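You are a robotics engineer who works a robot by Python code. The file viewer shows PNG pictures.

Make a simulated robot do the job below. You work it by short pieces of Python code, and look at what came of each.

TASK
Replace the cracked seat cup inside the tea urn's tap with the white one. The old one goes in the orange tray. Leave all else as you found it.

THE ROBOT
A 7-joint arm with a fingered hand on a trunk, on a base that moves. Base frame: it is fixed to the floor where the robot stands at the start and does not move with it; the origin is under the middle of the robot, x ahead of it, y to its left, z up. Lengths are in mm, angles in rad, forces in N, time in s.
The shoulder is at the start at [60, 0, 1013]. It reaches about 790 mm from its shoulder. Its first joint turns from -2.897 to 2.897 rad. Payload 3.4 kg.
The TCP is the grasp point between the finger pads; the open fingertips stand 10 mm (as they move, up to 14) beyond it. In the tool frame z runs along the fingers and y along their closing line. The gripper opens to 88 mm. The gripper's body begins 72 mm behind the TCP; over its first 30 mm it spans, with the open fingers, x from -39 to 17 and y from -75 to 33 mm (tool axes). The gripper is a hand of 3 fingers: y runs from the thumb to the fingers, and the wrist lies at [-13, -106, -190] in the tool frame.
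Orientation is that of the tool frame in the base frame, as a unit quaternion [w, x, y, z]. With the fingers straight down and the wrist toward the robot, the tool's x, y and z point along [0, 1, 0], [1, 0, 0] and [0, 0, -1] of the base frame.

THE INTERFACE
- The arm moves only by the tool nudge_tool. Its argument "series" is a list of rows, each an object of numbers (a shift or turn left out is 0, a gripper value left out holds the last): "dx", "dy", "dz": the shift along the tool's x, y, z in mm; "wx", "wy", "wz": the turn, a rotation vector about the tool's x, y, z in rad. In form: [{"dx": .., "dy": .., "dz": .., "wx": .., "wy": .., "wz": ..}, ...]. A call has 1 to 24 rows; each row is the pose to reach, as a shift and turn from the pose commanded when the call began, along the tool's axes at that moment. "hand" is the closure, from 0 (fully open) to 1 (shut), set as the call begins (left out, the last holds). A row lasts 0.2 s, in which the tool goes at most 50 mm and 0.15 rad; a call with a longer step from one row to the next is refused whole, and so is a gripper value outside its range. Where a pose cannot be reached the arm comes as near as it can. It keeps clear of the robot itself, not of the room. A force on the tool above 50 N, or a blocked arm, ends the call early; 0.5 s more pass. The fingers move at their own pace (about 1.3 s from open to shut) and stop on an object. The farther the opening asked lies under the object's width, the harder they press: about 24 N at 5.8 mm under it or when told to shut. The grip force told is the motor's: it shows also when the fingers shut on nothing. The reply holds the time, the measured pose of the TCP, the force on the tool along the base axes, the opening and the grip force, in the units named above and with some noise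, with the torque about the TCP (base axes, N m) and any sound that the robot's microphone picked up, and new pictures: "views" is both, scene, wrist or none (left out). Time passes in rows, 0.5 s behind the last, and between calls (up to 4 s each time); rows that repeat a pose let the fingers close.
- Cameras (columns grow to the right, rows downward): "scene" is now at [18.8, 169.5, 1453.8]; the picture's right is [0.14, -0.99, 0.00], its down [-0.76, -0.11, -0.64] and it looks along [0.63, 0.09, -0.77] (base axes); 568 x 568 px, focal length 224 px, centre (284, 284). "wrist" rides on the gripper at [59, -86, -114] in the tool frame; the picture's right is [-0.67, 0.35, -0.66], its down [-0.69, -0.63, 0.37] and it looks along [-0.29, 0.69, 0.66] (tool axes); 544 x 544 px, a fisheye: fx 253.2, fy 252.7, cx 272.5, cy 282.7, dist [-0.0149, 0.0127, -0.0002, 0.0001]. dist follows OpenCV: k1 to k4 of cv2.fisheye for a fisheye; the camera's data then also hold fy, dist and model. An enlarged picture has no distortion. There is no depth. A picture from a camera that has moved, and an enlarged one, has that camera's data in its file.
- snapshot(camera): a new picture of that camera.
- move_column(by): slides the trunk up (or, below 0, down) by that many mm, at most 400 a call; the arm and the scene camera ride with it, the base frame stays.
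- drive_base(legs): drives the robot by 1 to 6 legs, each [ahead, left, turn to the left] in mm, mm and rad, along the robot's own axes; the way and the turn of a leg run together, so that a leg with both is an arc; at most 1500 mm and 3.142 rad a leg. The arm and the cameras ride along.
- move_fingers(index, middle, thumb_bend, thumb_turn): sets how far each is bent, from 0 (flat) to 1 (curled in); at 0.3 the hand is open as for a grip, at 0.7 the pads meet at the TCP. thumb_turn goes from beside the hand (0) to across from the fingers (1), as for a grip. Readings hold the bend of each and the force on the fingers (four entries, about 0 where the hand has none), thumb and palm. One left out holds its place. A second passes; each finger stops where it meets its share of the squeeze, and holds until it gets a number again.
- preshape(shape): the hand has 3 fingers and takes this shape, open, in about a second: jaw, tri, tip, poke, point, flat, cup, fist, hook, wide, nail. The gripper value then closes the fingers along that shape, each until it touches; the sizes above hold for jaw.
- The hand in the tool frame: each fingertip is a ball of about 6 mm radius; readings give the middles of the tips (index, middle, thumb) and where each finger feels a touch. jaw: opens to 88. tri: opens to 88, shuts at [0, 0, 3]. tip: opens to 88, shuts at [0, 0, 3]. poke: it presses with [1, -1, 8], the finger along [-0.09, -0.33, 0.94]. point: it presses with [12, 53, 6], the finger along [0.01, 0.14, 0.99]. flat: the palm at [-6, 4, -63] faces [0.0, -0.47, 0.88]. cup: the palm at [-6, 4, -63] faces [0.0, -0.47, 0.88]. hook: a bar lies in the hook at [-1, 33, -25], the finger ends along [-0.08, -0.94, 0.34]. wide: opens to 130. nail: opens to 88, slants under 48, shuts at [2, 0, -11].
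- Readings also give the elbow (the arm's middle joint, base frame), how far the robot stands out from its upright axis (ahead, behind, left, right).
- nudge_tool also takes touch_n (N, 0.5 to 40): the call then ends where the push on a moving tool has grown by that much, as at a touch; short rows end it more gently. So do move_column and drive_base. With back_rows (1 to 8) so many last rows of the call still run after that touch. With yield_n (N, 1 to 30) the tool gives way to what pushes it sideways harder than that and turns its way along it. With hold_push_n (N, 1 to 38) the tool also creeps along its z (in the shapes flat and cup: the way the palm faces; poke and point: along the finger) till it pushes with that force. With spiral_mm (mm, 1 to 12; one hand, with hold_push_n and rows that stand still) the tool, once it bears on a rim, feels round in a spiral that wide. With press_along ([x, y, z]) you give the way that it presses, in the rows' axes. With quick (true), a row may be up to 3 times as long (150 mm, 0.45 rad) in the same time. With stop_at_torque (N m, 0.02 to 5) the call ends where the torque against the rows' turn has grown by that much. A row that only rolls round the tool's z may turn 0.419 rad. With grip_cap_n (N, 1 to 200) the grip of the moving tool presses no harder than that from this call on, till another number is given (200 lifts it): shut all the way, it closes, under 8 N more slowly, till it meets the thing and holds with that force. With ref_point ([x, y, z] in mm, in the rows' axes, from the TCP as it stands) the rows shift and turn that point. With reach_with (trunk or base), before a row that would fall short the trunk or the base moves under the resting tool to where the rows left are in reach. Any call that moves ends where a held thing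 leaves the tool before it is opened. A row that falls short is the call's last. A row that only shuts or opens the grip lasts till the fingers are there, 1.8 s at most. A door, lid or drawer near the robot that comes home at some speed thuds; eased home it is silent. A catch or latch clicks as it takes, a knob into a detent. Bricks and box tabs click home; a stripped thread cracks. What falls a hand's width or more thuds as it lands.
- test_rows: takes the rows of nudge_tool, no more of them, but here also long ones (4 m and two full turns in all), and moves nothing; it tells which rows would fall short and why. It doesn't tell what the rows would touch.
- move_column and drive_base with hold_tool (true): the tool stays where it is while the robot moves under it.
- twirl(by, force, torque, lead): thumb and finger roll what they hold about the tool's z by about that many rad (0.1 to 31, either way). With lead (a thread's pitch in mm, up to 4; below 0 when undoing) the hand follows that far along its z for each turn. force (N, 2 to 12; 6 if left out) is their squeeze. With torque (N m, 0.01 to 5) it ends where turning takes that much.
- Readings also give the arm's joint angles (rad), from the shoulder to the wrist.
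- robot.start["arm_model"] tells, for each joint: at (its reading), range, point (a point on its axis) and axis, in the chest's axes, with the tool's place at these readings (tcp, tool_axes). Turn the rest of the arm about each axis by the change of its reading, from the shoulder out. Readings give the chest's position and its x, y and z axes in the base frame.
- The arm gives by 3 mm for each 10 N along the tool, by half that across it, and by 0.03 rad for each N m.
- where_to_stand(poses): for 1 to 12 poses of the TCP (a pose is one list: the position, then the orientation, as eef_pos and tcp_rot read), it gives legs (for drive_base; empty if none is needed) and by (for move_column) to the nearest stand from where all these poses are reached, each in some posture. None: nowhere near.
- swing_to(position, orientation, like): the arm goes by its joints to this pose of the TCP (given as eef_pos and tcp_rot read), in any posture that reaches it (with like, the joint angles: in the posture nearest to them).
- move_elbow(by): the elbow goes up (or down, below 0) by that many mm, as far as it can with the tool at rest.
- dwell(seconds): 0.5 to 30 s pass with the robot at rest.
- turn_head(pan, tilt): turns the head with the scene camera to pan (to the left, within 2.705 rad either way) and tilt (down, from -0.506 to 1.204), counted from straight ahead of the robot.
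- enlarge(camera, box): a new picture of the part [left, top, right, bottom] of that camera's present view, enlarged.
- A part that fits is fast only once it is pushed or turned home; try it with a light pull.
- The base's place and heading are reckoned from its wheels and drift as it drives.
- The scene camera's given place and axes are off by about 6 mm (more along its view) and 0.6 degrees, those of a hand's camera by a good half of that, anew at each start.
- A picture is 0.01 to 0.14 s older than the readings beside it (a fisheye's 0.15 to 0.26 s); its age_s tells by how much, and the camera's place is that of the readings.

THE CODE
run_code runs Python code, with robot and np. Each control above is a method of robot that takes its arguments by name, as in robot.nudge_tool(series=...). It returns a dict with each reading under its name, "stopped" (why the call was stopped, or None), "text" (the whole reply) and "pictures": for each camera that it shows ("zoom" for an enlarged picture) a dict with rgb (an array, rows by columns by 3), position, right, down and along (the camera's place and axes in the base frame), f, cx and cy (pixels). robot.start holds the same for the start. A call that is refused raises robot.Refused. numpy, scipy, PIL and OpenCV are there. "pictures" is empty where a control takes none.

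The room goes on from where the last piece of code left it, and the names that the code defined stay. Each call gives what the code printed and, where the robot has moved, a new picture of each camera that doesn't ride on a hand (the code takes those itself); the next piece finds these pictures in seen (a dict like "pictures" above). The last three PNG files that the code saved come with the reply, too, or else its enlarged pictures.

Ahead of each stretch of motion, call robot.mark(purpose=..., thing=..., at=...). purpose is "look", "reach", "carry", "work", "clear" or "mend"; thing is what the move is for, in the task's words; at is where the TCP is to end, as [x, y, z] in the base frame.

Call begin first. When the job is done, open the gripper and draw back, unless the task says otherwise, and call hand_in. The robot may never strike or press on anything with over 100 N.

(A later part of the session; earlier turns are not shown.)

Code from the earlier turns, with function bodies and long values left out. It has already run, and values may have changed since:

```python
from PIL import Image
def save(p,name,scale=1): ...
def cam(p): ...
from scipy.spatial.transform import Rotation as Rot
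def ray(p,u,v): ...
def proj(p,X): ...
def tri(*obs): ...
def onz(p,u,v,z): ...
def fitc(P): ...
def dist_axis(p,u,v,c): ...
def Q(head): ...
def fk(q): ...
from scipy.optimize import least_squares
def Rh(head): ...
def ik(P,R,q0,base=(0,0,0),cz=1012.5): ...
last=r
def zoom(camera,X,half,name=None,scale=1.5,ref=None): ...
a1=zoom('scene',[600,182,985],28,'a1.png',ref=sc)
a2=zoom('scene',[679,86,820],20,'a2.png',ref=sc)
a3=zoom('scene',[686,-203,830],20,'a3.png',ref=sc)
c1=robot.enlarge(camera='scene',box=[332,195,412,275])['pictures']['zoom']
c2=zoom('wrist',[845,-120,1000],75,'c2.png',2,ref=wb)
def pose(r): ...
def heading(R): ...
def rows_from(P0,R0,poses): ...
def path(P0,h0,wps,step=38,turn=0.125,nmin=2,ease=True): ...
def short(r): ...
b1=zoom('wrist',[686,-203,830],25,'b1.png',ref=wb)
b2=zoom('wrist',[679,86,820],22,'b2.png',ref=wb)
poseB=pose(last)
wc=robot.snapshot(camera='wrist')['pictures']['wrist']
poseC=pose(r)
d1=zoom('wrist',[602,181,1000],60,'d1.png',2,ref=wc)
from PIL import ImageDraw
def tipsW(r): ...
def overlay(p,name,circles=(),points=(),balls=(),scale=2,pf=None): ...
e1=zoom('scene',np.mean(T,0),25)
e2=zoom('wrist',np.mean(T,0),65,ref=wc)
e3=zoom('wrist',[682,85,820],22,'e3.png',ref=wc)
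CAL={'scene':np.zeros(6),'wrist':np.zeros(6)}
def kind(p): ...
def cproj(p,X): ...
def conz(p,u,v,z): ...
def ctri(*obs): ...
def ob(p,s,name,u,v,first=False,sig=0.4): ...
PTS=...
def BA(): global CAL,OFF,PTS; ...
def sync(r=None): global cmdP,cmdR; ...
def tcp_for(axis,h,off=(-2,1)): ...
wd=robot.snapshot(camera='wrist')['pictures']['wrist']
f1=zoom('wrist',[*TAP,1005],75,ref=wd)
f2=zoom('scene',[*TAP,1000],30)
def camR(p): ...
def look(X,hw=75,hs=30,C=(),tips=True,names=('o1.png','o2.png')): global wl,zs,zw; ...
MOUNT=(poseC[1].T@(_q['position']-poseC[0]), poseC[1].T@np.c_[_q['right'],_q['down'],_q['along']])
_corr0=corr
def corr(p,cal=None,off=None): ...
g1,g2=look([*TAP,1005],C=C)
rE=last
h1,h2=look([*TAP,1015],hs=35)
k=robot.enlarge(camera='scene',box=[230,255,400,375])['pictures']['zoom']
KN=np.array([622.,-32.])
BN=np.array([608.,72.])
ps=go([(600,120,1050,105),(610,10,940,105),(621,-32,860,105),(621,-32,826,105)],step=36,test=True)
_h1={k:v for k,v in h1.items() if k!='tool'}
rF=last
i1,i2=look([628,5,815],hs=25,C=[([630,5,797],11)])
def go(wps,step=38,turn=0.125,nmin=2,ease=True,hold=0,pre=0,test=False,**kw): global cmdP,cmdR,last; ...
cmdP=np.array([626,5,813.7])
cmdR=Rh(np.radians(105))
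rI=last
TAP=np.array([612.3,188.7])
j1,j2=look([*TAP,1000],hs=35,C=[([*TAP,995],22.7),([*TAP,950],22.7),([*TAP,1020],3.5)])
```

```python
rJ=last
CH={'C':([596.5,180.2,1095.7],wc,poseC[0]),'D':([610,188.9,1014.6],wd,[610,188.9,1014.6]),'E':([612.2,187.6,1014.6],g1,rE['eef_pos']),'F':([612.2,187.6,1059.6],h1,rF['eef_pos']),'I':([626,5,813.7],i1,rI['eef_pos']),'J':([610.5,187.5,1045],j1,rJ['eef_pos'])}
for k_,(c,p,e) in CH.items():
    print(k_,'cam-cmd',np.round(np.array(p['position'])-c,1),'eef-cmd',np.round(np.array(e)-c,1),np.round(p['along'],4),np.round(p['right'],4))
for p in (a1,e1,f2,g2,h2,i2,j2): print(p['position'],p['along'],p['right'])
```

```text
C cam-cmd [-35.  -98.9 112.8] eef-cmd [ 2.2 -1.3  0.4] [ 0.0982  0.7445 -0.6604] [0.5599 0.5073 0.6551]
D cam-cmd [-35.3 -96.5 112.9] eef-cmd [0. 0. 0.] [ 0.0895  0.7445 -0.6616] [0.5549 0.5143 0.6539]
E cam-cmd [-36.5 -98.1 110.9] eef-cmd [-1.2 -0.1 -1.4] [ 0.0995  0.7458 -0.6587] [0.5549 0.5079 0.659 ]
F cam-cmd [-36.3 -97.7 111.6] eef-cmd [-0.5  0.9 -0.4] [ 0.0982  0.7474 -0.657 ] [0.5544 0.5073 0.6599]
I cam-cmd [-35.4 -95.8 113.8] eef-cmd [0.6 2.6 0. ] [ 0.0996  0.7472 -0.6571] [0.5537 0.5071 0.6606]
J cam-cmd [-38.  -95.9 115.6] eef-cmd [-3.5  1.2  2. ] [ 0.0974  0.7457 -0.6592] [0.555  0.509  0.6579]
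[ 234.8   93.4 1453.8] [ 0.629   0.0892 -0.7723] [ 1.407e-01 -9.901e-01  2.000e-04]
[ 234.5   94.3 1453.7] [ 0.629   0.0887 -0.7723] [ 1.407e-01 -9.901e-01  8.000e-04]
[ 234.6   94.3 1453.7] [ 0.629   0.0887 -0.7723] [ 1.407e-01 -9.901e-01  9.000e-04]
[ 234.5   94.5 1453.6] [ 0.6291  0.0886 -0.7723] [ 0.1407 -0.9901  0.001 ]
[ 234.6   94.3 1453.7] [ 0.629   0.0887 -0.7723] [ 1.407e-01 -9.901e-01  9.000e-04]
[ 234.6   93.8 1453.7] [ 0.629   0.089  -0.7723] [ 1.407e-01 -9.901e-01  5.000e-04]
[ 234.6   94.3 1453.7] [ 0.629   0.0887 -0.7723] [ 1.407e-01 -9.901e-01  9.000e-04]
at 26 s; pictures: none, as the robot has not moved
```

```python
def Rtilt(h,tx,ty):
    return Rot.from_rotvec([ty,-tx,0]).as_matrix()@Rh(np.radians(h))
print(Rtilt(105,.003,.004)[:,2])
# per-pose: cmd, assumed rotation, reading
POS={'B':([671.6,-292.4,1124.3],poseB[1],poseB[0]),'C':([596.5,180.2,1095.7],Rtilt(105,-.001,0),poseC[0]),'D':([610,188.9,1014.6],Rtilt(105.1,0,0),[610,188.9,1014.6]),
 'E':([612.2,187.6,1014.6],Rtilt(104.9,.003,.004),rE['eef_pos']),'F':([612.2,187.6,1059.6],Rtilt(104.9,.003,.004),rF['eef_pos']),'J':([610.5,187.5,1045],Rtilt(104.9,.002,.004),rJ['eef_pos'])}
O2=[]
def o2(p,s,pose_,name,u,v,sig=.3): O2.append((p,u/s,v/s,pose_,name,sig))
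t42=[np.array([4.9,32,3.3]),np.array([-9.2,32.2,3.3]),np.array([-.1,-32,3.2])]; t25=[np.array([4.8,39.6,3.2]),np.array([-9.3,39.6,3.1]),np.array([-.1,-40,2.6])]
HP={'i42':t42[0],'m42':t42[1],'t42':t42[2],'i25':t25[0],'m25':t25[1],'t25':t25[2]}
o2(e1,2,'C','i42',424,696,.2); o2(e1,2,'C','m42',419,588,.5); o2(e1,2,'C','t42',1043,604,.2)
o2(e2,2,'C','i42',567,285,.15); o2(e2,2,'C','m42',674,386,.15)
o2(f2,2,'D','i42',377,629,.3); o2(f2,2,'D','t42',829,556,.3); o2(f1,2,'D','i42',660,177,.15)
o2(j2,2,'J','i25',337,473,.3); o2(j2,2,'J','t25',843,403,.3); o2(j1,2,'J','i25',919,74,.15); o2(j1,2,'J','m25',999,150,.15)
for p,s,k_,u,v in [(a2,1.5,None,441.5,387.5),(e3,1.5,'C',558.5,384)]: o2(p,s,k_,'hold',u,v)
o2(b2,1.5,'B','hold',176,719,1)
for n,A_,E_,B_ in [('FL',(350,552),(508,152),(96,731)),('FR',(582,509),(304,500),(208,772)),('BL',(291,362),(740,237),(167,696)),('BR',(516,323),(571,574),(265,738))]:
    o2(a2,1.5,None,n,*A_,.4); o2(e3,1.5,'C',n,*E_,.4); o2(b2,1.5,'B',n,*B_,1)
o2(a3,1.5,None,'cup',468.5,371.5); o2(b1,1.5,'B','cup',550.5,312)
o2(h2,2,None,'stem',606,594,.2); o2(j2,2,None,'stem',602,524,.2); o2(h1,2,'F','stem',603,446,.2); o2(j1,2,'J','stem',702,417,.3)
o2(h2,2,None,'bon',612,689,.2); o2(h1,2,'F','bon',503,490,.2); o2(j1,2,'J','bon',589,459,.3); o2(d1,2,'C','bon',696,509,.6)
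for p,k_,u,v in [(d1,'C',514,513),(f1,'D',277,490),(g1,'E',259,513),(h1,'F',315,492),(j1,'J',404,463)]: o2(p,2,k_,'rib',u,v,.4)
for p,k_,u,v in [(d1,'C',786,50),(f1,'D',451,118),(g1,'E',427,140),(h1,'F',566,126),(j1,'J',624,94),(e2,'C',157,366)]: o2(p,2,k_,'wire',u,v,1.0)
SP={n:np.array(PTS[n]) for n in ('hold','FL','FR','BL','BR','cup','bon')}; SP.update(stem=np.array([612,188,1020.]),rib=np.array([595,175,990.]),wire=np.array([560,300,915.]))
M0=np.array([60.5,-85.6,-112.6]); MR0=Rot.from_rotvec([-0.7263,0.8180,2.2822]).as_matrix()
def withcam(p,pos,A):
    q=dict(p); q.pop('tool',None); q.update(position=pos,right=A[:,0],down=A[:,1],along=A[:,2]); return q
def BA2(show=True):
    global CAL,MOUNT,SP,EST,HPE
    pn=list(POS); sn=list(SP); hn=list(HP)
    x0=np.r_[CAL['scene'],np.zeros(6),np.zeros(6*len(pn)),np.concatenate([SP[n] for n in sn]),np.zeros(3*len(hn))]
    def un(x):
        i=12; ps={}
        for n in pn: ps[n]=(np.array(POS[n][0])+x[i:i+3],Rot.from_rotvec(x[i+3:i+6]).as_matrix()@POS[n][1],x[i:i+6]); i+=6
        sp={}
        for n in sn: sp[n]=x[i:i+3]; i+=3
        hp={}
        for n in hn: hp[n]=HP[n]+x[i:i+3]; i+=3
        return ps,sp,hp,(M0+x[6:9],MR0@Rot.from_rotvec(x[9:12]).as_matrix())
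    def f(x,sh=False):
        ps,sp,hp,M=un(x); res=[]
        for p,u,v,k_,n,sig in O2:
            q=_corr0(p,{'scene':x[:6]}) if p['rgb'].shape[0]==568 else withcam(p,ps[k_][0]+ps[k_][1]@M[0],ps[k_][1]@M[1])
            o,d=ray(q,u,v); X=sp[n] if n in sp else ps[k_][0]+ps[k_][1]@hp[n]
            e=np.cross(d,X-o); res+=list(e/sig)
            if sh and np.linalg.norm(e)>1.5*sig: print(n,k_,p['rgb'].shape[0],round(float(np.linalg.norm(e)),2),end=' | ')
        res+=list(x[:3]/[4,4,7])+list(x[3:6]/0.008)+list(x[6:9]/2.5)+list(x[9:12]/0.005)
        for n in pn: res+=list(ps[n][2][:3]/1.0)+list((ps[n][0]-POS[n][2])/1.5)+list(ps[n][2][3:]/0.003)
        for n in hn: res+=list((hp[n]-HP[n])/0.4)
        res+=list((sp['stem']-sp['bon'])[:2]/0.5)
        return np.array(res)
    s=least_squares(f,x0,x_scale='jac',max_nfev=20); x=s.x; f(x,show); EST,SP,HPE,MOUNT=un(x); CAL['scene']=x[:6]
    print(); print(np.round(x[:12],4)); print({k:np.round(v,1).tolist() for k,v in SP.items()})
    for n in pn: print(n,'true-cmd',np.round(EST[n][2][:3],1),np.round(EST[n][2][3:],4),'true-reading',np.round(EST[n][0]-POS[n][2],1))
BA2()
```

```text
[ 0.00299999  0.00399998 -0.9999875 ]
bon C 544 1.11 | 
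[-3.2011e+00 -1.9474e+00 -4.1548e+00  4.8000e-03 -4.8000e-03 -4.7000e-03
 -1.4200e-01 -4.3680e-01 -8.9350e-01  1.5000e-03  1.2000e-03  5.2000e-03]
{'hold': [695.4, 91.0, 816.8], 'FL': [669.9, 102.8, 803.3], 'FR': [683.7, 65.9, 803.9], 'BL': [706.5, 116.5, 803.3], 'BR': [720.6, 79.8, 803.0], 'cup': [701.8, -204.7, 834.8], 'bon': [612.5, 188.9, 993.4], 'stem': [612.1, 188.7, 1018.2], 'rib': [598.1, 171.7, 988.5], 'wire': [581.2, 344.7, 851.6]}
B true-cmd [-0.2  0.2 -0.1] [ 0.0006  0.0001 -0.0006] true-reading [ 0.3 -0.6  0.6]
C true-cmd [ 0.1 -1.4  0.1] [ 0.0011 -0.0005 -0.0008] true-reading [-2.1 -0.1 -0.3]
D true-cmd [-0.6  0.2 -0.8] [0.0004 0.0012 0.0023] true-reading [-0.6  0.2 -0.8]
E true-cmd [-0.5 -0.2 -0.6] [-0.0008 -0.0003 -0.0002] true-reading [ 0.7 -0.1  0.8]
F true-cmd [ 0.8  0.2 -0.1] [ 0.0001 -0.0006 -0.0007] true-reading [ 1.3 -0.7  0.3]
J true-cmd [-0.7  1.3  1.3] [-0.001   0.0006  0.0002] true-reading [ 2.8  0.1 -0.7]
at 26 s; pictures: none, as the robot has not moved
```

```python
TAP=np.array([612.4,188.8]); cmdR=Rtilt(104.9,.003,.004)
def look(X,hw=75,hs=30,C=(),tips=False,names=('o1.png','o2.png')):
    global wl,zw,zs
    wl=robot.snapshot(camera='wrist')['pictures']['wrist']
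    zw=zoom('wrist',X,hw,ref=wl); zs=zoom('scene',X,hs,ref=corr(robot.snapshot(camera='scene')['pictures']['scene']))
    zw['tool']=(cmdP.copy(),cmdR.copy()); wl['tool']=zw['tool']; zw['read']=last
    Tt=[(cmdP+cmdR@np.array(t),5.6) for t in last['fingertips']] if tips else []
    overlay(zw,names[0],circles=C,balls=Tt,pf=cproj); overlay(zs,names[1],circles=C,balls=Tt,pf=cproj)
    return zw,zs
x,y=tcp_for(TAP,105,(-2.5,-1))
robot.mark(purpose='reach',thing="tap's black bonnet",at=[x,y,977])
r=go([(x,y,1020,105),(x,y,977,105)],step=22)
r=go([],pre=6,hand=1.0,grip_cap_n=20)
CB=[([*TAP,993.4],22.7),([*TAP,948.4],22.7),([*TAP,1018.2],3.5)]
k1,k2=look([*TAP,980],C=CB)
```

```text
t 27.9 stop None P [609.5 189.6 981.2] head 104.9 z [ 0.003  0.004 -1.   ] F [0.6, -0.4, 0.5] T [0.01, 0.01, 0.0] w 66.6 gf 0.0
   tips [[4.9, 39.6, 3.7], [-9.8, 39.1, 3.1], [-0.1, -40.4, 2.6]] ff [0.1, 0.0, 0.0, 0.0, 0.0, 0.1] q [-0.129, 0.3, 0.34, 1.662, 0.599, 1.133, -1.628] chest [215.2, -74.4, 1012.4]
    ["joints allow a turn about the tool's z of: [1.047, -1.396]"]
   cmd [609.7 189.1 977. ]
t 30.3 stop None P [609.2 189.4 979.8] head 104.9 z [ 0.003  0.004 -1.   ] F [-0.9, 1.2, 0.3] T [-0.03, -0.01, 0.03] w 35.0 gf 14.0
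   tips [[5.1, 20.8, 5.0], [-10.7, 22.5, 3.1], [-0.1, -28.2, 3.0]] ff [8.2, 4.4, 0.0, 0.1, 11.8, 0.1] q [-0.131, 0.3, 0.342, 1.663, 0.599, 1.131, -1.627] chest [215.0, -74.3, 1012.4]
    ['mean force: [-0.27, 0.21, 0.08]', 'touch: [[4.1, 17.1, 3.6], [-8.8, 18.1, 3.8], [-1.0, -24.6, 3.2]]', "joints allow a turn about the tool's z of: [1.047, -1.396]"]
   cmd [609.7 189.1 977. ]
at 30 s; pictures: scene, o1.png, o2.png
```

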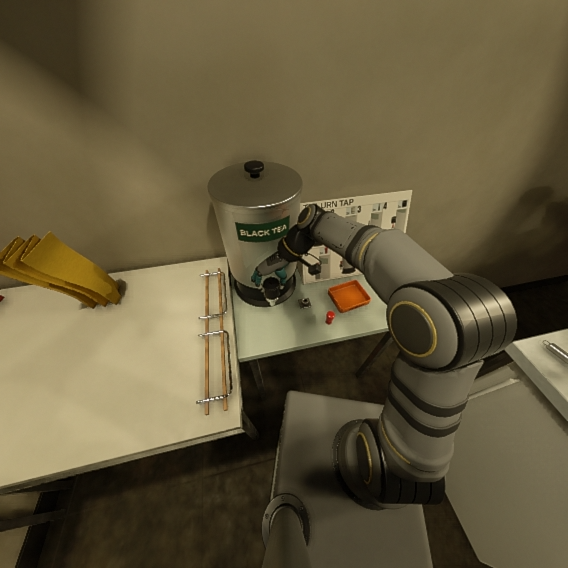

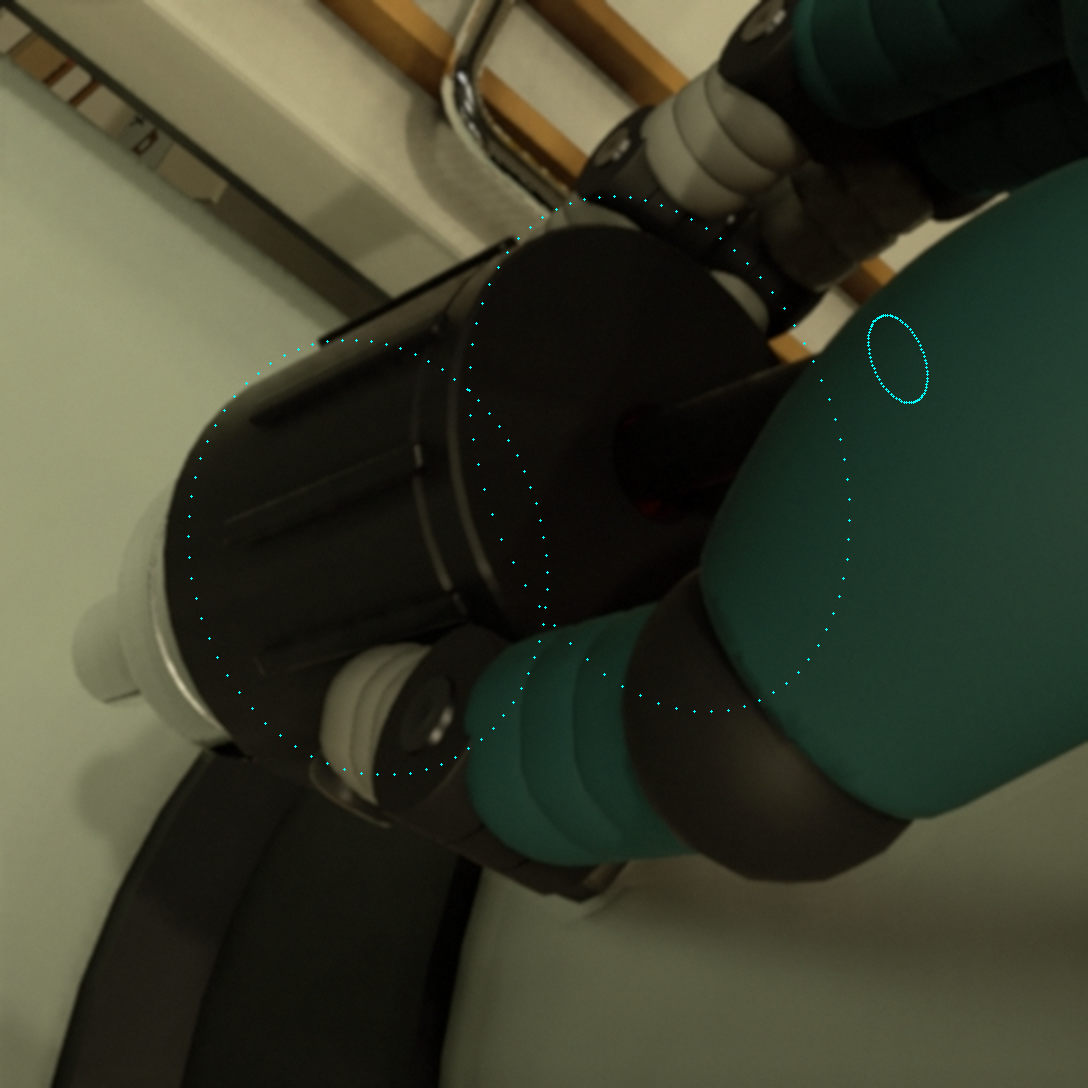

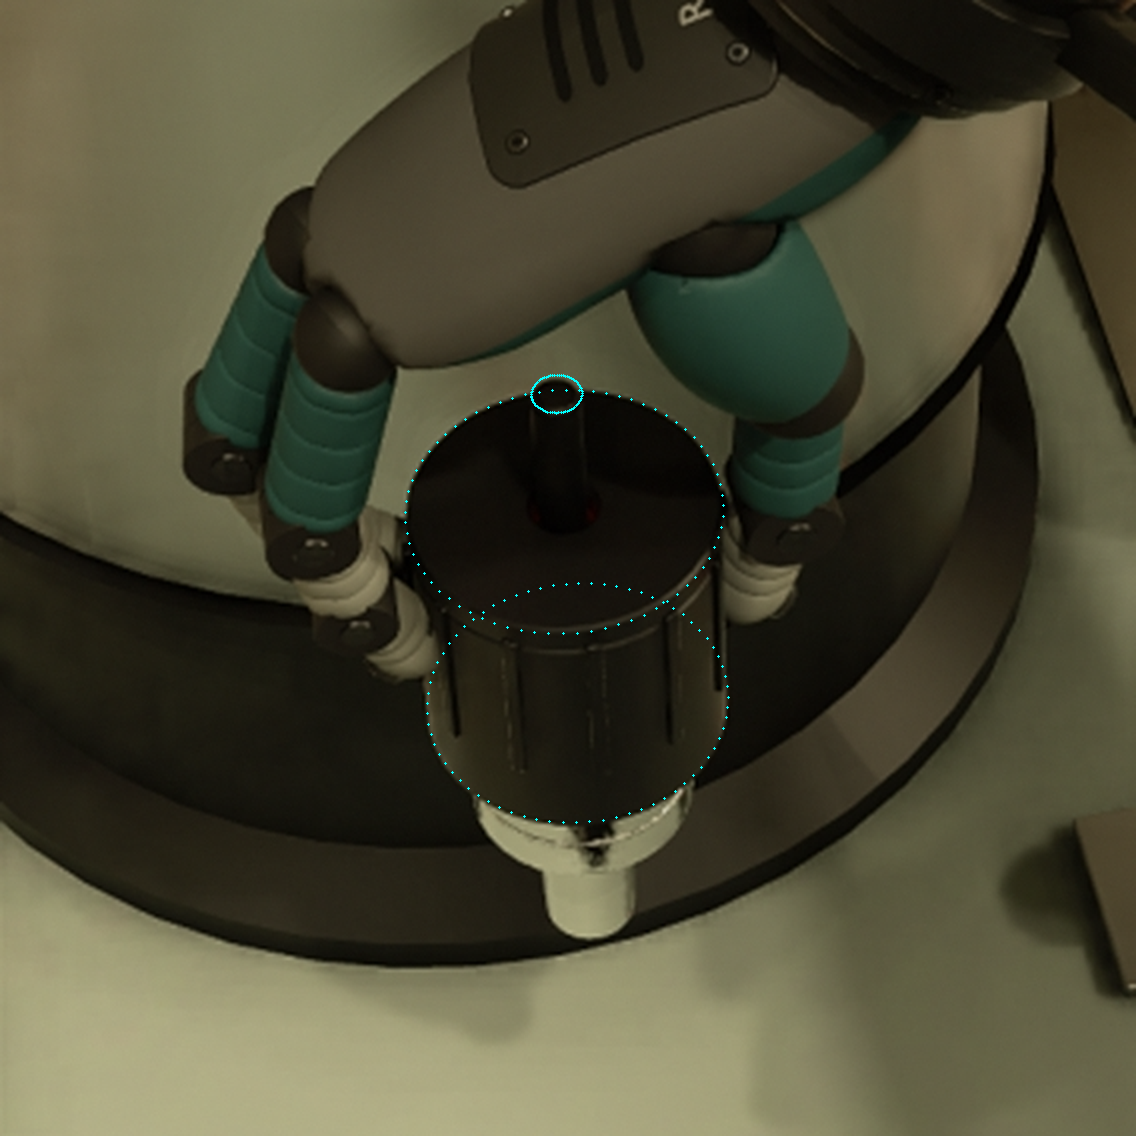

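```python
cmdP[2]+=2.0; BON_CMD=cmdP.copy()
x,y,z=cmdP
robot.mark(purpose='work',thing="tap's black bonnet",at=[x,y,z+85])
r=go([(x,y,z+20,105)],step=3,ease=False,touch_n=18)
l1,l2=look([*TAP,985],C=CB)
```

```text
t 32.0 stop stopped in row 6: the force on the tool changed by as much as was asked; the commanded pose now lies on the row's line, as far along as the tool got P [607.7 190.3 983.1] head 105.2 z [-0.004 -0.001 -1.   ] F [-1.2, -0.1, -2.2] T [0.0, 0.04, 0.02] w 32.4 gf 20.2
   tips [[5.4, 20.8, 3.0], [-8.7, 22.6, 2.9], [-0.1, -28.2, 3.0]] ff [11.2, 7.0, 0.0, 0.0, 17.7, 0.0] q [-0.133, 0.302, 0.342, 1.651, 0.592, 1.143, -1.616] chest [215.2, -74.4, 1012.6]
    ['touch: [[3.8, 18.1, 2.9], [-9.3, 17.9, 3.2], [-1.0, -23.7, 3.0]]', "joints allow a turn about the tool's z of: [1.047, -1.396]", "stopped in row 6: the force on the tool changed by as much as was asked; the commanded pose now lies on the row's line, as far along as the tool got"]
   cmd [609.7 189.1 983.1]
at 32 s; pictures: scene, o1.png, o2.png
```

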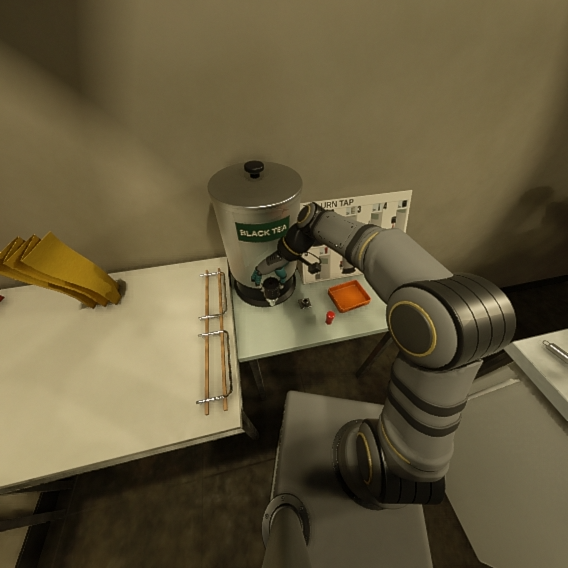

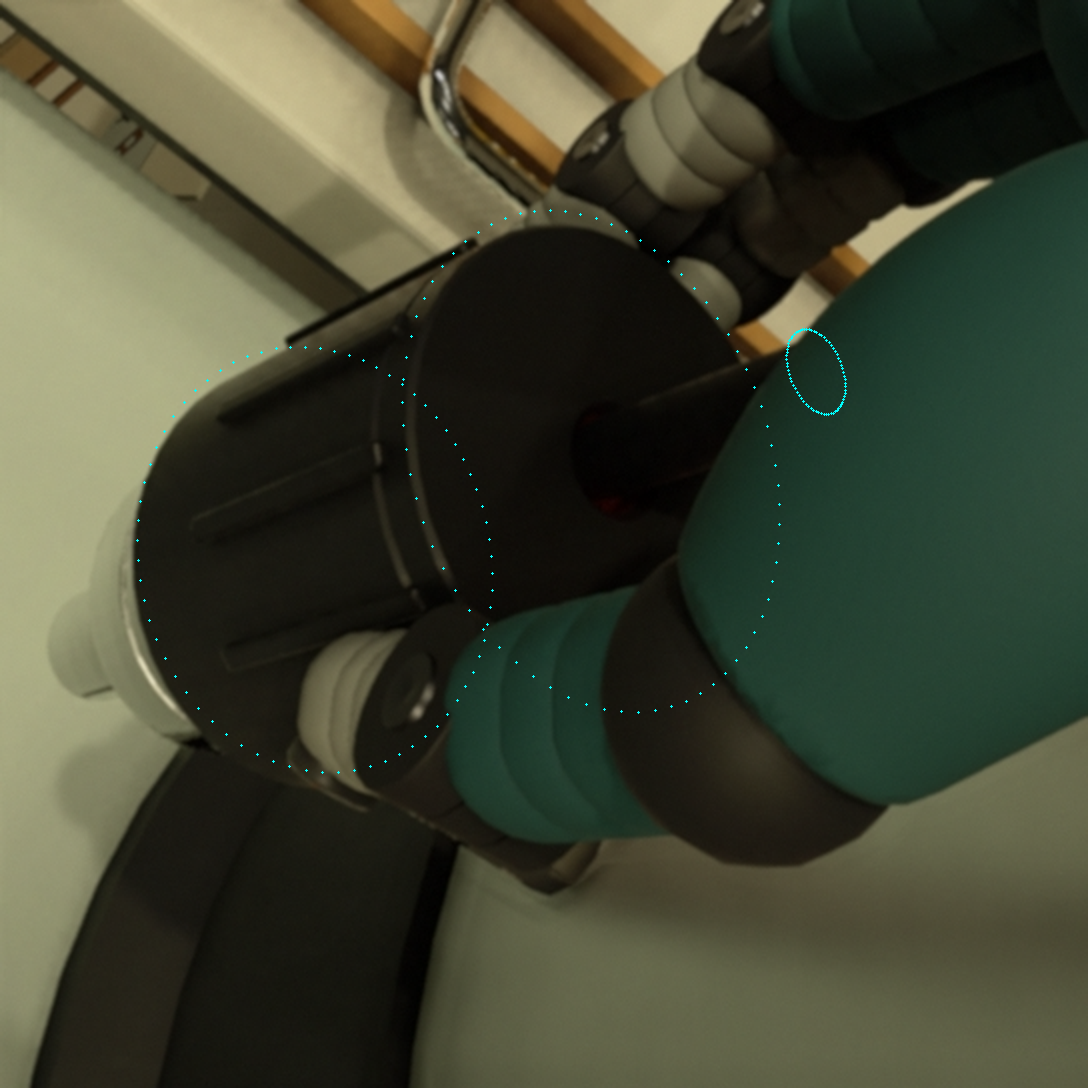

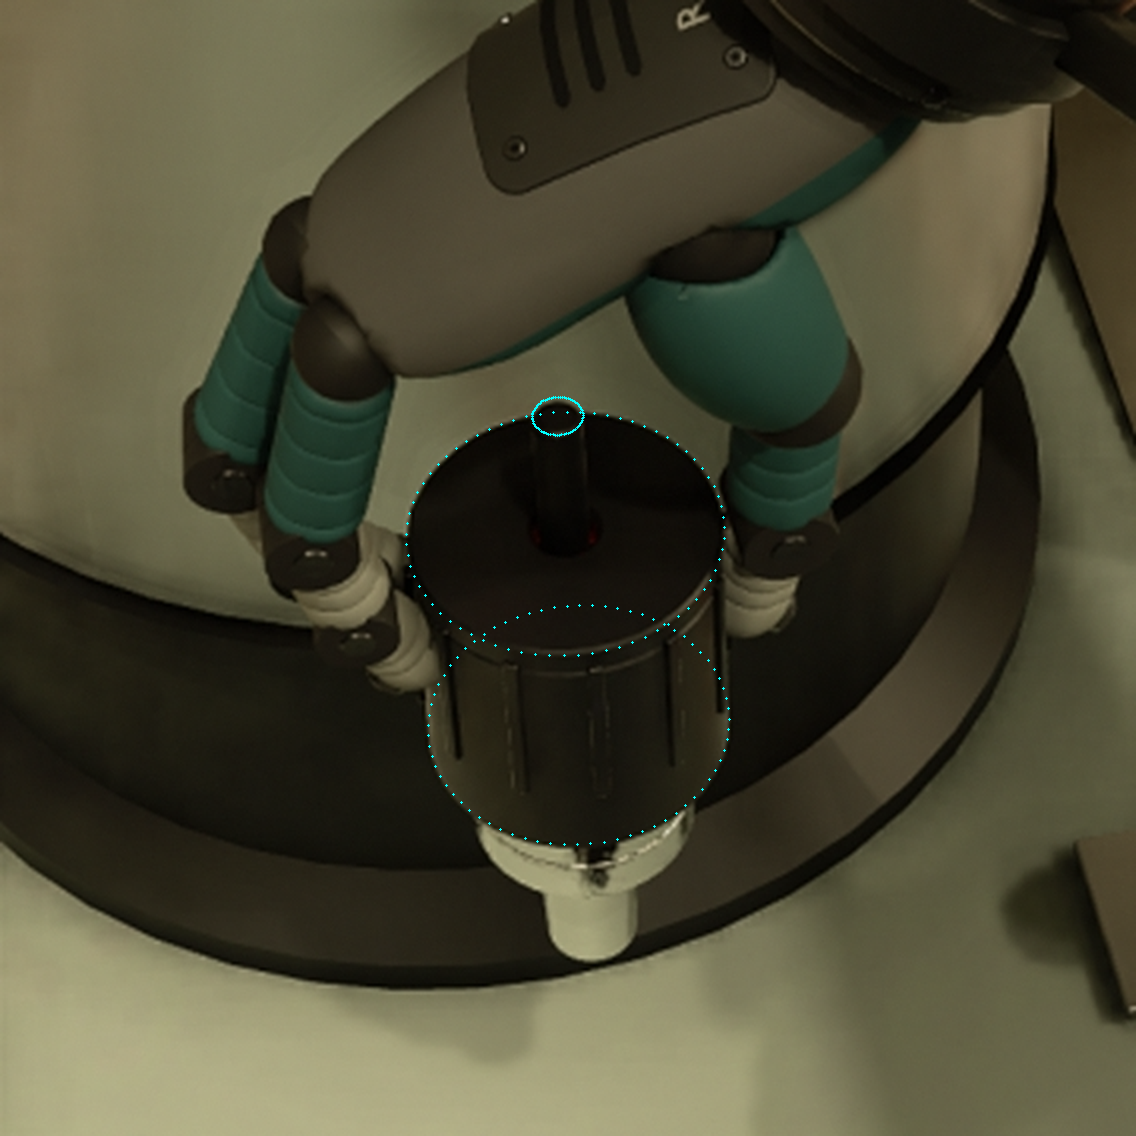

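```python
im=Image.fromarray(c1['rgb']).crop((395,135,485,300)).resize((630,1155),Image.LANCZOS)
im2=Image.fromarray(c1['rgb']).crop((222,165,312,330)).resize((630,1155),Image.LANCZOS)
o=Image.new('RGB',(1260,1155)); o.paste(im2,(0,0)); o.paste(im,(630,0)); o.point(lambda v:min(255,int(v*1.5))).save('s4.png')
Image.fromarray(c2['rgb']).crop((454,365,544,470)).resize((900,1050),Image.LANCZOS).point(lambda v:min(255,int(v*1.5))).save('s4b.png')
m1=zoom('wrist',[*TAP,935],32,'s4c.png',2,ref=corr(wl))
```

```text
at 32 s; pictures: s4.png, s4b.png, s4c.png
```

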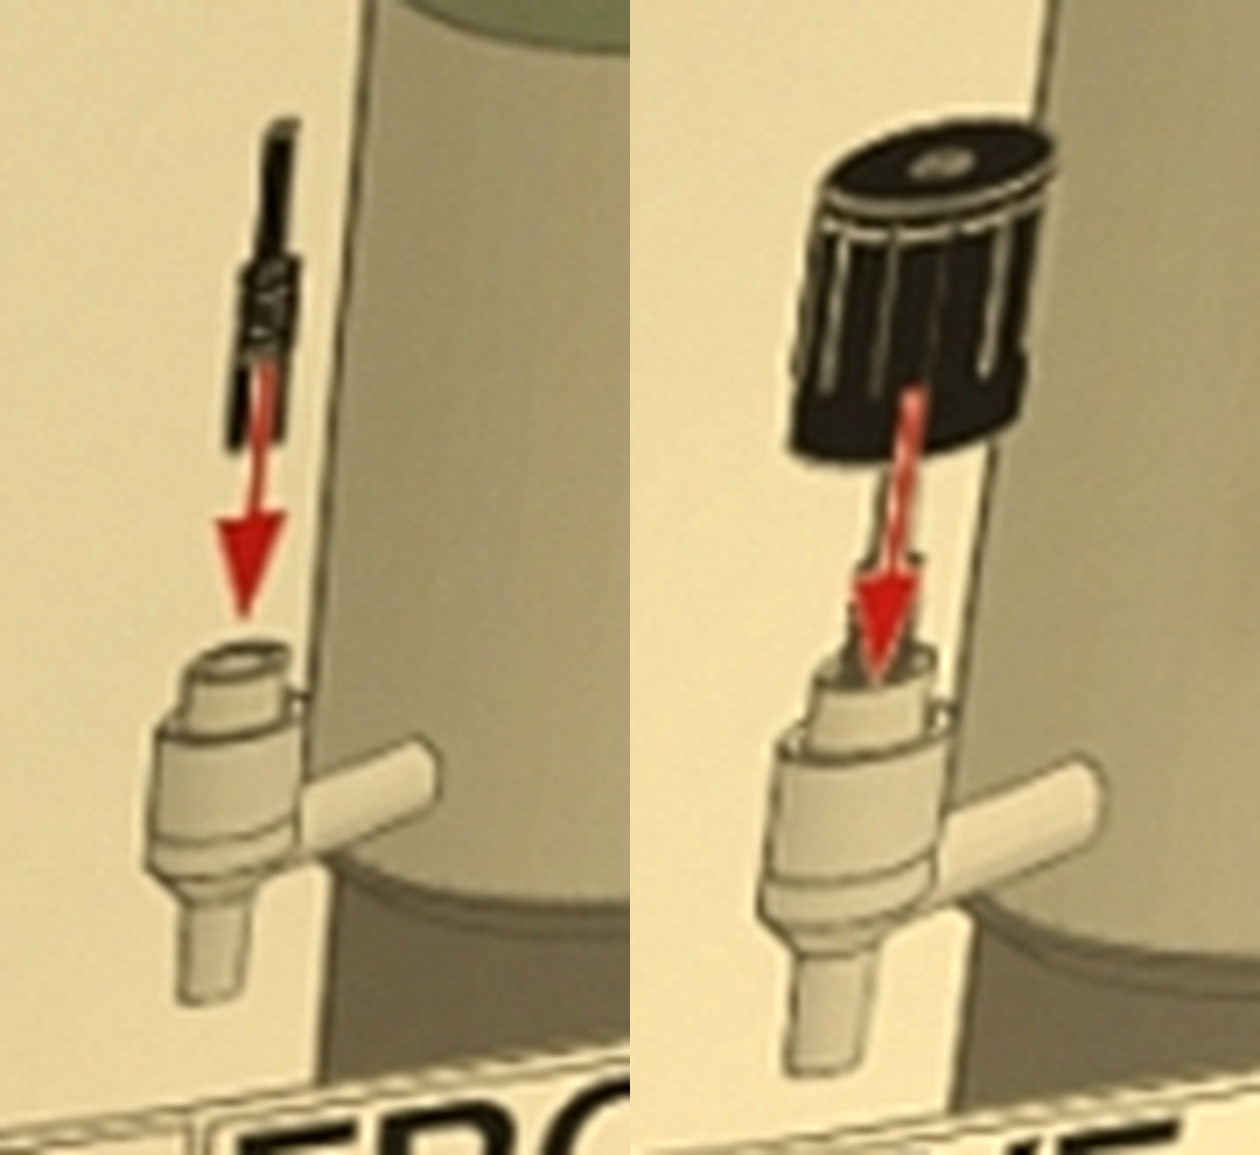

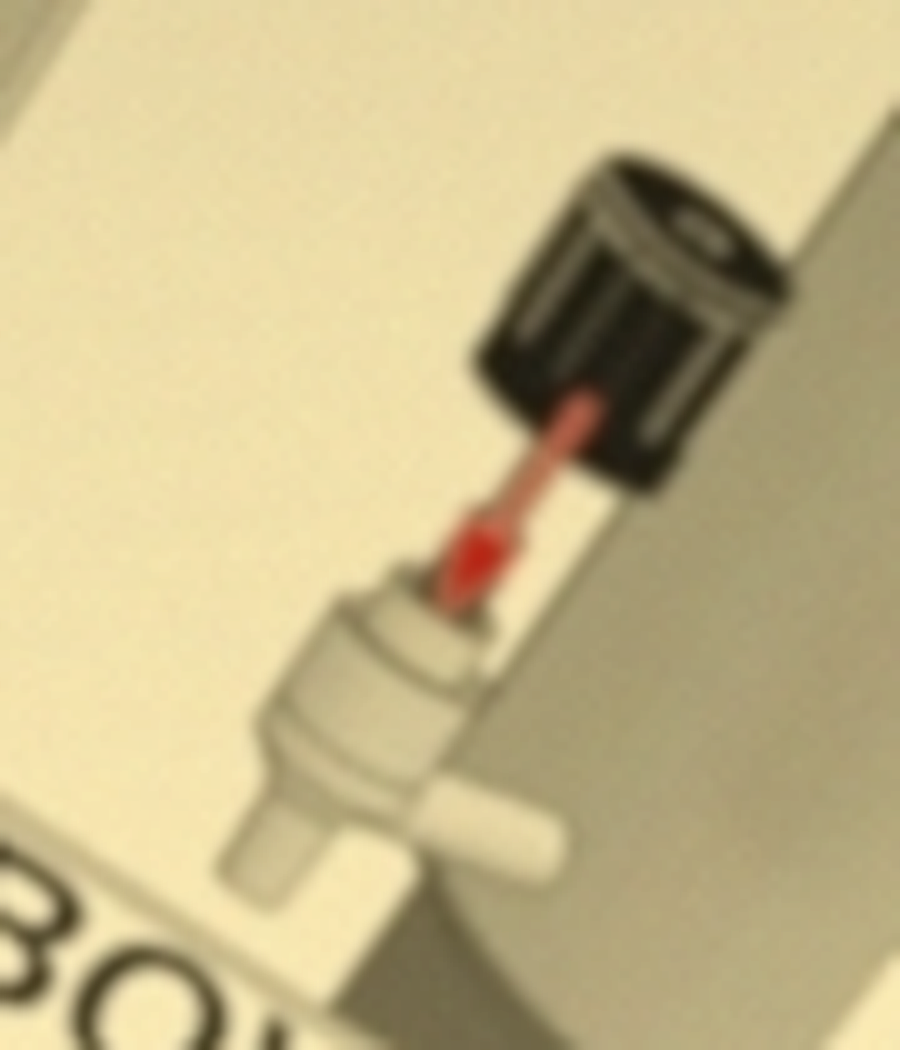

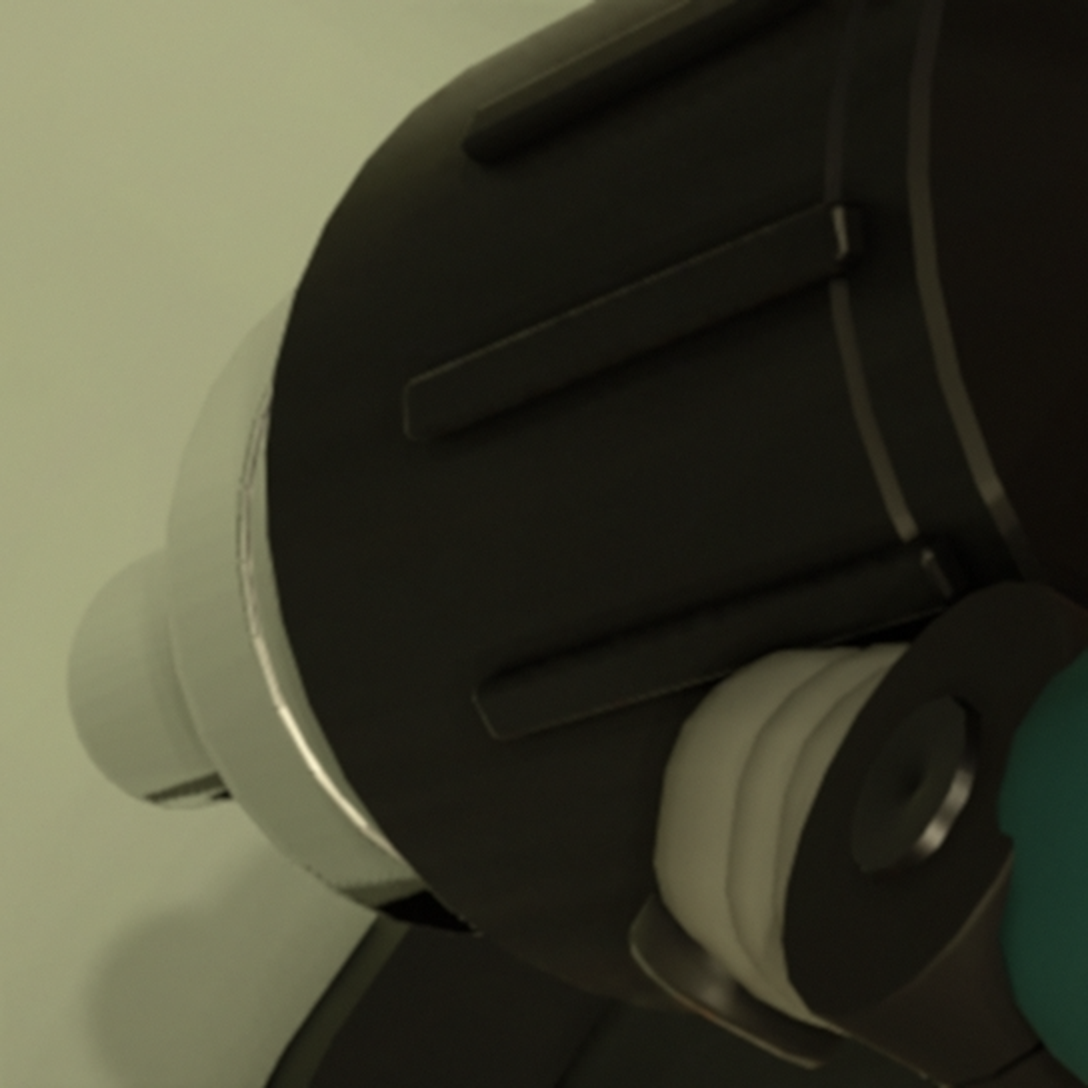

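```python
sc3=robot.snapshot(camera='scene')['pictures']['scene']
n1=robot.enlarge(camera='scene',box=[200,155,360,315])['pictures']['zoom']
pts=[conz(z,u,v,802) for z,u,v in [(k2,0,843/2),(k2,200/2,942/2),(k2,420/2,966/2),(k2,700/2,914/2),(k2,920/2,770/2),(k2,1038/2,520/2)]]
print(fitc(pts))
UC=TAP+166*np.array([np.cos(np.radians(20.5)),np.sin(np.radians(20.5))]); print(UC)
def ring(c,ax,rad,n=40):
    ax=np.array(ax,float); ax/=np.linalg.norm(ax); e1=np.cross(ax,[1,0,0.]); e1/=np.linalg.norm(e1); e2=np.cross(ax,e1)
    return [np.array(c)+rad*(np.cos(a)*e1+np.sin(a)*e2) for a in np.linspace(0,2*np.pi,n,endpoint=False)]
Wt=np.array([-13,-106,-190.]); ax=np.array([0,.6,.8])
pp=[]
for t,rad in [(95,33),(65,35),(30,38)]: pp+=[cmdP+cmdR@p for p in ring(Wt+t*ax,ax,rad)]
im=Image.fromarray(n1['rgb']).resize((1136,1136),Image.LANCZOS).point(lambda v:min(255,int(v*1.5))); d=ImageDraw.Draw(im)
for X in pp+[np.r_[UC+112*np.array([np.cos(a),np.sin(a)]),z] for a in np.linspace(0,6.28,120) for z in (900,1185)]+[cmdP+cmdR@Wt]:
    u,v=cproj(n1,X)*2; d.ellipse([u-1.5,v-1.5,u+1.5,v+1.5],fill=(0,255,255))
im.save('n1.png')
```

```text
(array([775.3, 252.8]), 121.5)
[767.88758342 246.93442529]
at 32 s; pictures: n1.png
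```

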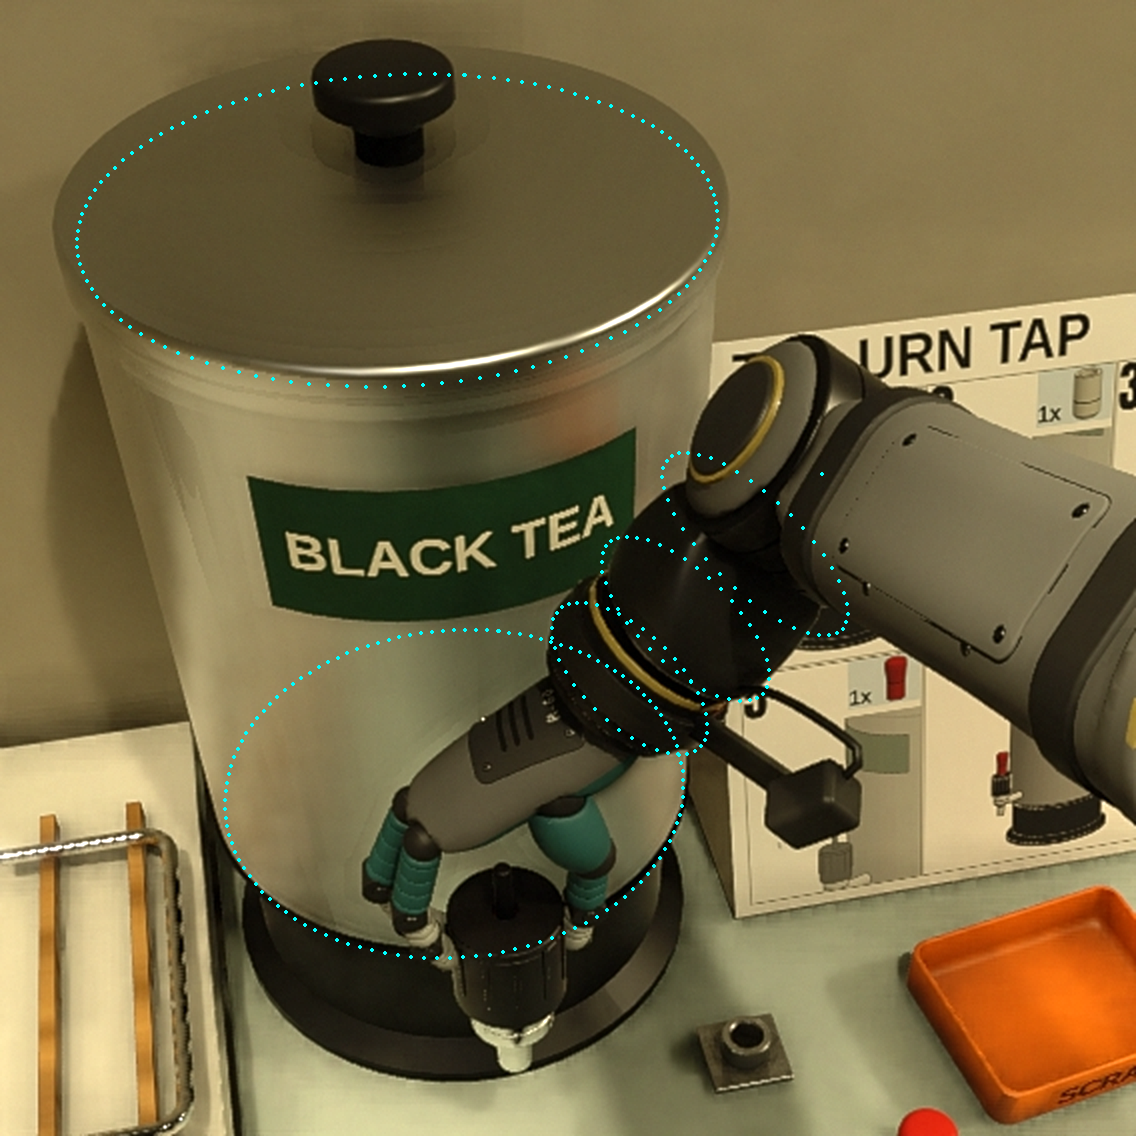

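```python
UC=np.array([771.,249.]); UR=115.
HANDPTS={'flange':np.array(ring(Wt+100*ax,ax,33)+ring(Wt+85*ax,ax,34)+ring(Wt+65*ax,ax,36)+ring(Wt+40*ax,ax,40)+ring(Wt+10*ax,ax,42)),
 'body':np.array([[-39,y,-85] for y in range(-60,21,10)]+[[-30,30,-75]]),
 'knuckle':np.array([[-24,44,-35],[-18,49,-35],[-9,49,-35],[5,45,-30]])}
for h in range(20,150,8):
    R=Rh(np.radians(h)); P=np.r_[tcp_for(TAP,h,(-2.5,-2)),980]
    print(h,{k:round(float((np.linalg.norm((P+v@R.T)[:,:2]-UC,axis=1)).min()-UR),1) for k,v in HANDPTS.items()})
```

```text
20 {'flange': 72.7, 'body': 25.8, 'knuckle': 4.0}
28 {'flange': 71.2, 'body': 21.4, 'knuckle': 2.4}
36 {'flange': 68.9, 'body': 17.8, 'knuckle': 1.4}
44 {'flange': 65.8, 'body': 15.0, 'knuckle': 1.8}
52 {'flange': 61.9, 'body': 13.2, 'knuckle': 3.7}
60 {'flange': 57.4, 'body': 12.5, 'knuckle': 6.0}
68 {'flange': 52.2, 'body': 12.8, 'knuckle': 9.1}
76 {'flange': 46.4, 'body': 12.1, 'knuckle': 13.3}
84 {'flange': 40.1, 'body': 12.2, 'knuckle': 18.5}
92 {'flange': 33.6, 'body': 13.3, 'knuckle': 24.4}
100 {'flange': 26.9, 'body': 15.5, 'knuckle': 30.8}
108 {'flange': 20.0, 'body': 18.0, 'knuckle': 37.7}
116 {'flange': 13.2, 'body': 17.5, 'knuckle': 44.7}
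124 {'flange': 5.7, 'body': 13.7, 'knuckle': 51.8}
132 {'flange': -6.0, 'body': 6.7, 'knuckle': 58.8}
140 {'flange': -18.4, 'body': -0.7, 'knuckle': 65.6}
148 {'flange': -32.3, 'body': -6.8, 'knuckle': 72.0}
at 32 s; pictures: none, as the robot has not moved
```

```python
z=cmdP[2]
robot.mark(purpose='work',thing="tap's black bonnet",at=[*tcp_for(TAP,121,(-2.5,-1)),z])
r=go([(*tcp_for(TAP,h,(-2.5,-1)),z,h) for h in (113,121)],turn=0.04,ease=False,hold=2,stop_at_torque=0.6)
print(r['text'])
p1,p2=look([*TAP,985],C=CB)
```

```text
t 34.3 stop None P [609.3 190.6 983.8] head 120.5 z [ 0.  0. -1.] F [-2.7, -2.3, -0.6] T [0.07, -0.01, -0.28] w 32.1 gf 20.0
   tips [[5.4, 20.8, 3.0], [-8.7, 22.6, 2.9], [2.7, -27.6, 3.0]] ff [10.8, 7.6, 0.0, 0.0, 20.8, 0.0] q [-0.138, 0.419, 0.37, 1.499, 0.515, 1.321, -1.77] chest [215.1, -74.6, 1012.4]
    ['mean force: [-2.0, -1.48, -1.31]', 'touch: [[5.0, 17.9, 3.1], [-7.6, 17.7, 2.9], [2.5, -23.7, 3.3]]', "joints allow a turn about the tool's z of: [1.396, -1.047]"]
   cmd [609.7 188.4 983.1]
time: 34.3
eef_pos: [609.3, 190.6, 983.8]
tcp_rot: [0.0, -0.263, 0.965, 0.0]
contact_force: [-2.7, -2.3, -0.6]
mean force: [-2.0, -1.48, -1.31]
wrist_torque: [0.07, -0.01, -0.28]
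grip_width: 32.1
gripper_force: 20.0
shape: jaw
bend: [0.56, 0.56, 0.55, 0.99]
finger forces: [10.8, 7.6, 0.0, 0.0, 20.8, 0.0]
fingertips: [[5.4, 20.8, 3.0], [-8.7, 22.6, 2.9], [2.7, -27.6, 3.0]]
touch: [[5.0, 17.9, 3.1], [-7.6, 17.7, 2.9], [2.5, -23.7, 3.3]]
joint angles: [-0.138, 0.419, 0.37, 1.499, 0.515, 1.321, -1.77]
elbow: [407.0, -47.9, 1236.3]
joints allow a turn about the tool's z of: [1.396, -1.047]
trunk travel left (down, up): [-486.0, 104.0]
robot x, y, heading: [217.2, -75.1, -0.001]
stands out: [510.0, 280.0, 319.0, 271.0]
chest position: [215.1, -74.6, 1012.4]
chest axes: [[1.0, -0.0001, 0.0004], [0.0001, 1.0, -0.0007], [-0.0004, 0.0007, 1.0]]
head pan, tilt: [0.141, 0.883]
at 34 s; pictures: scene, o1.png, o2.png
```

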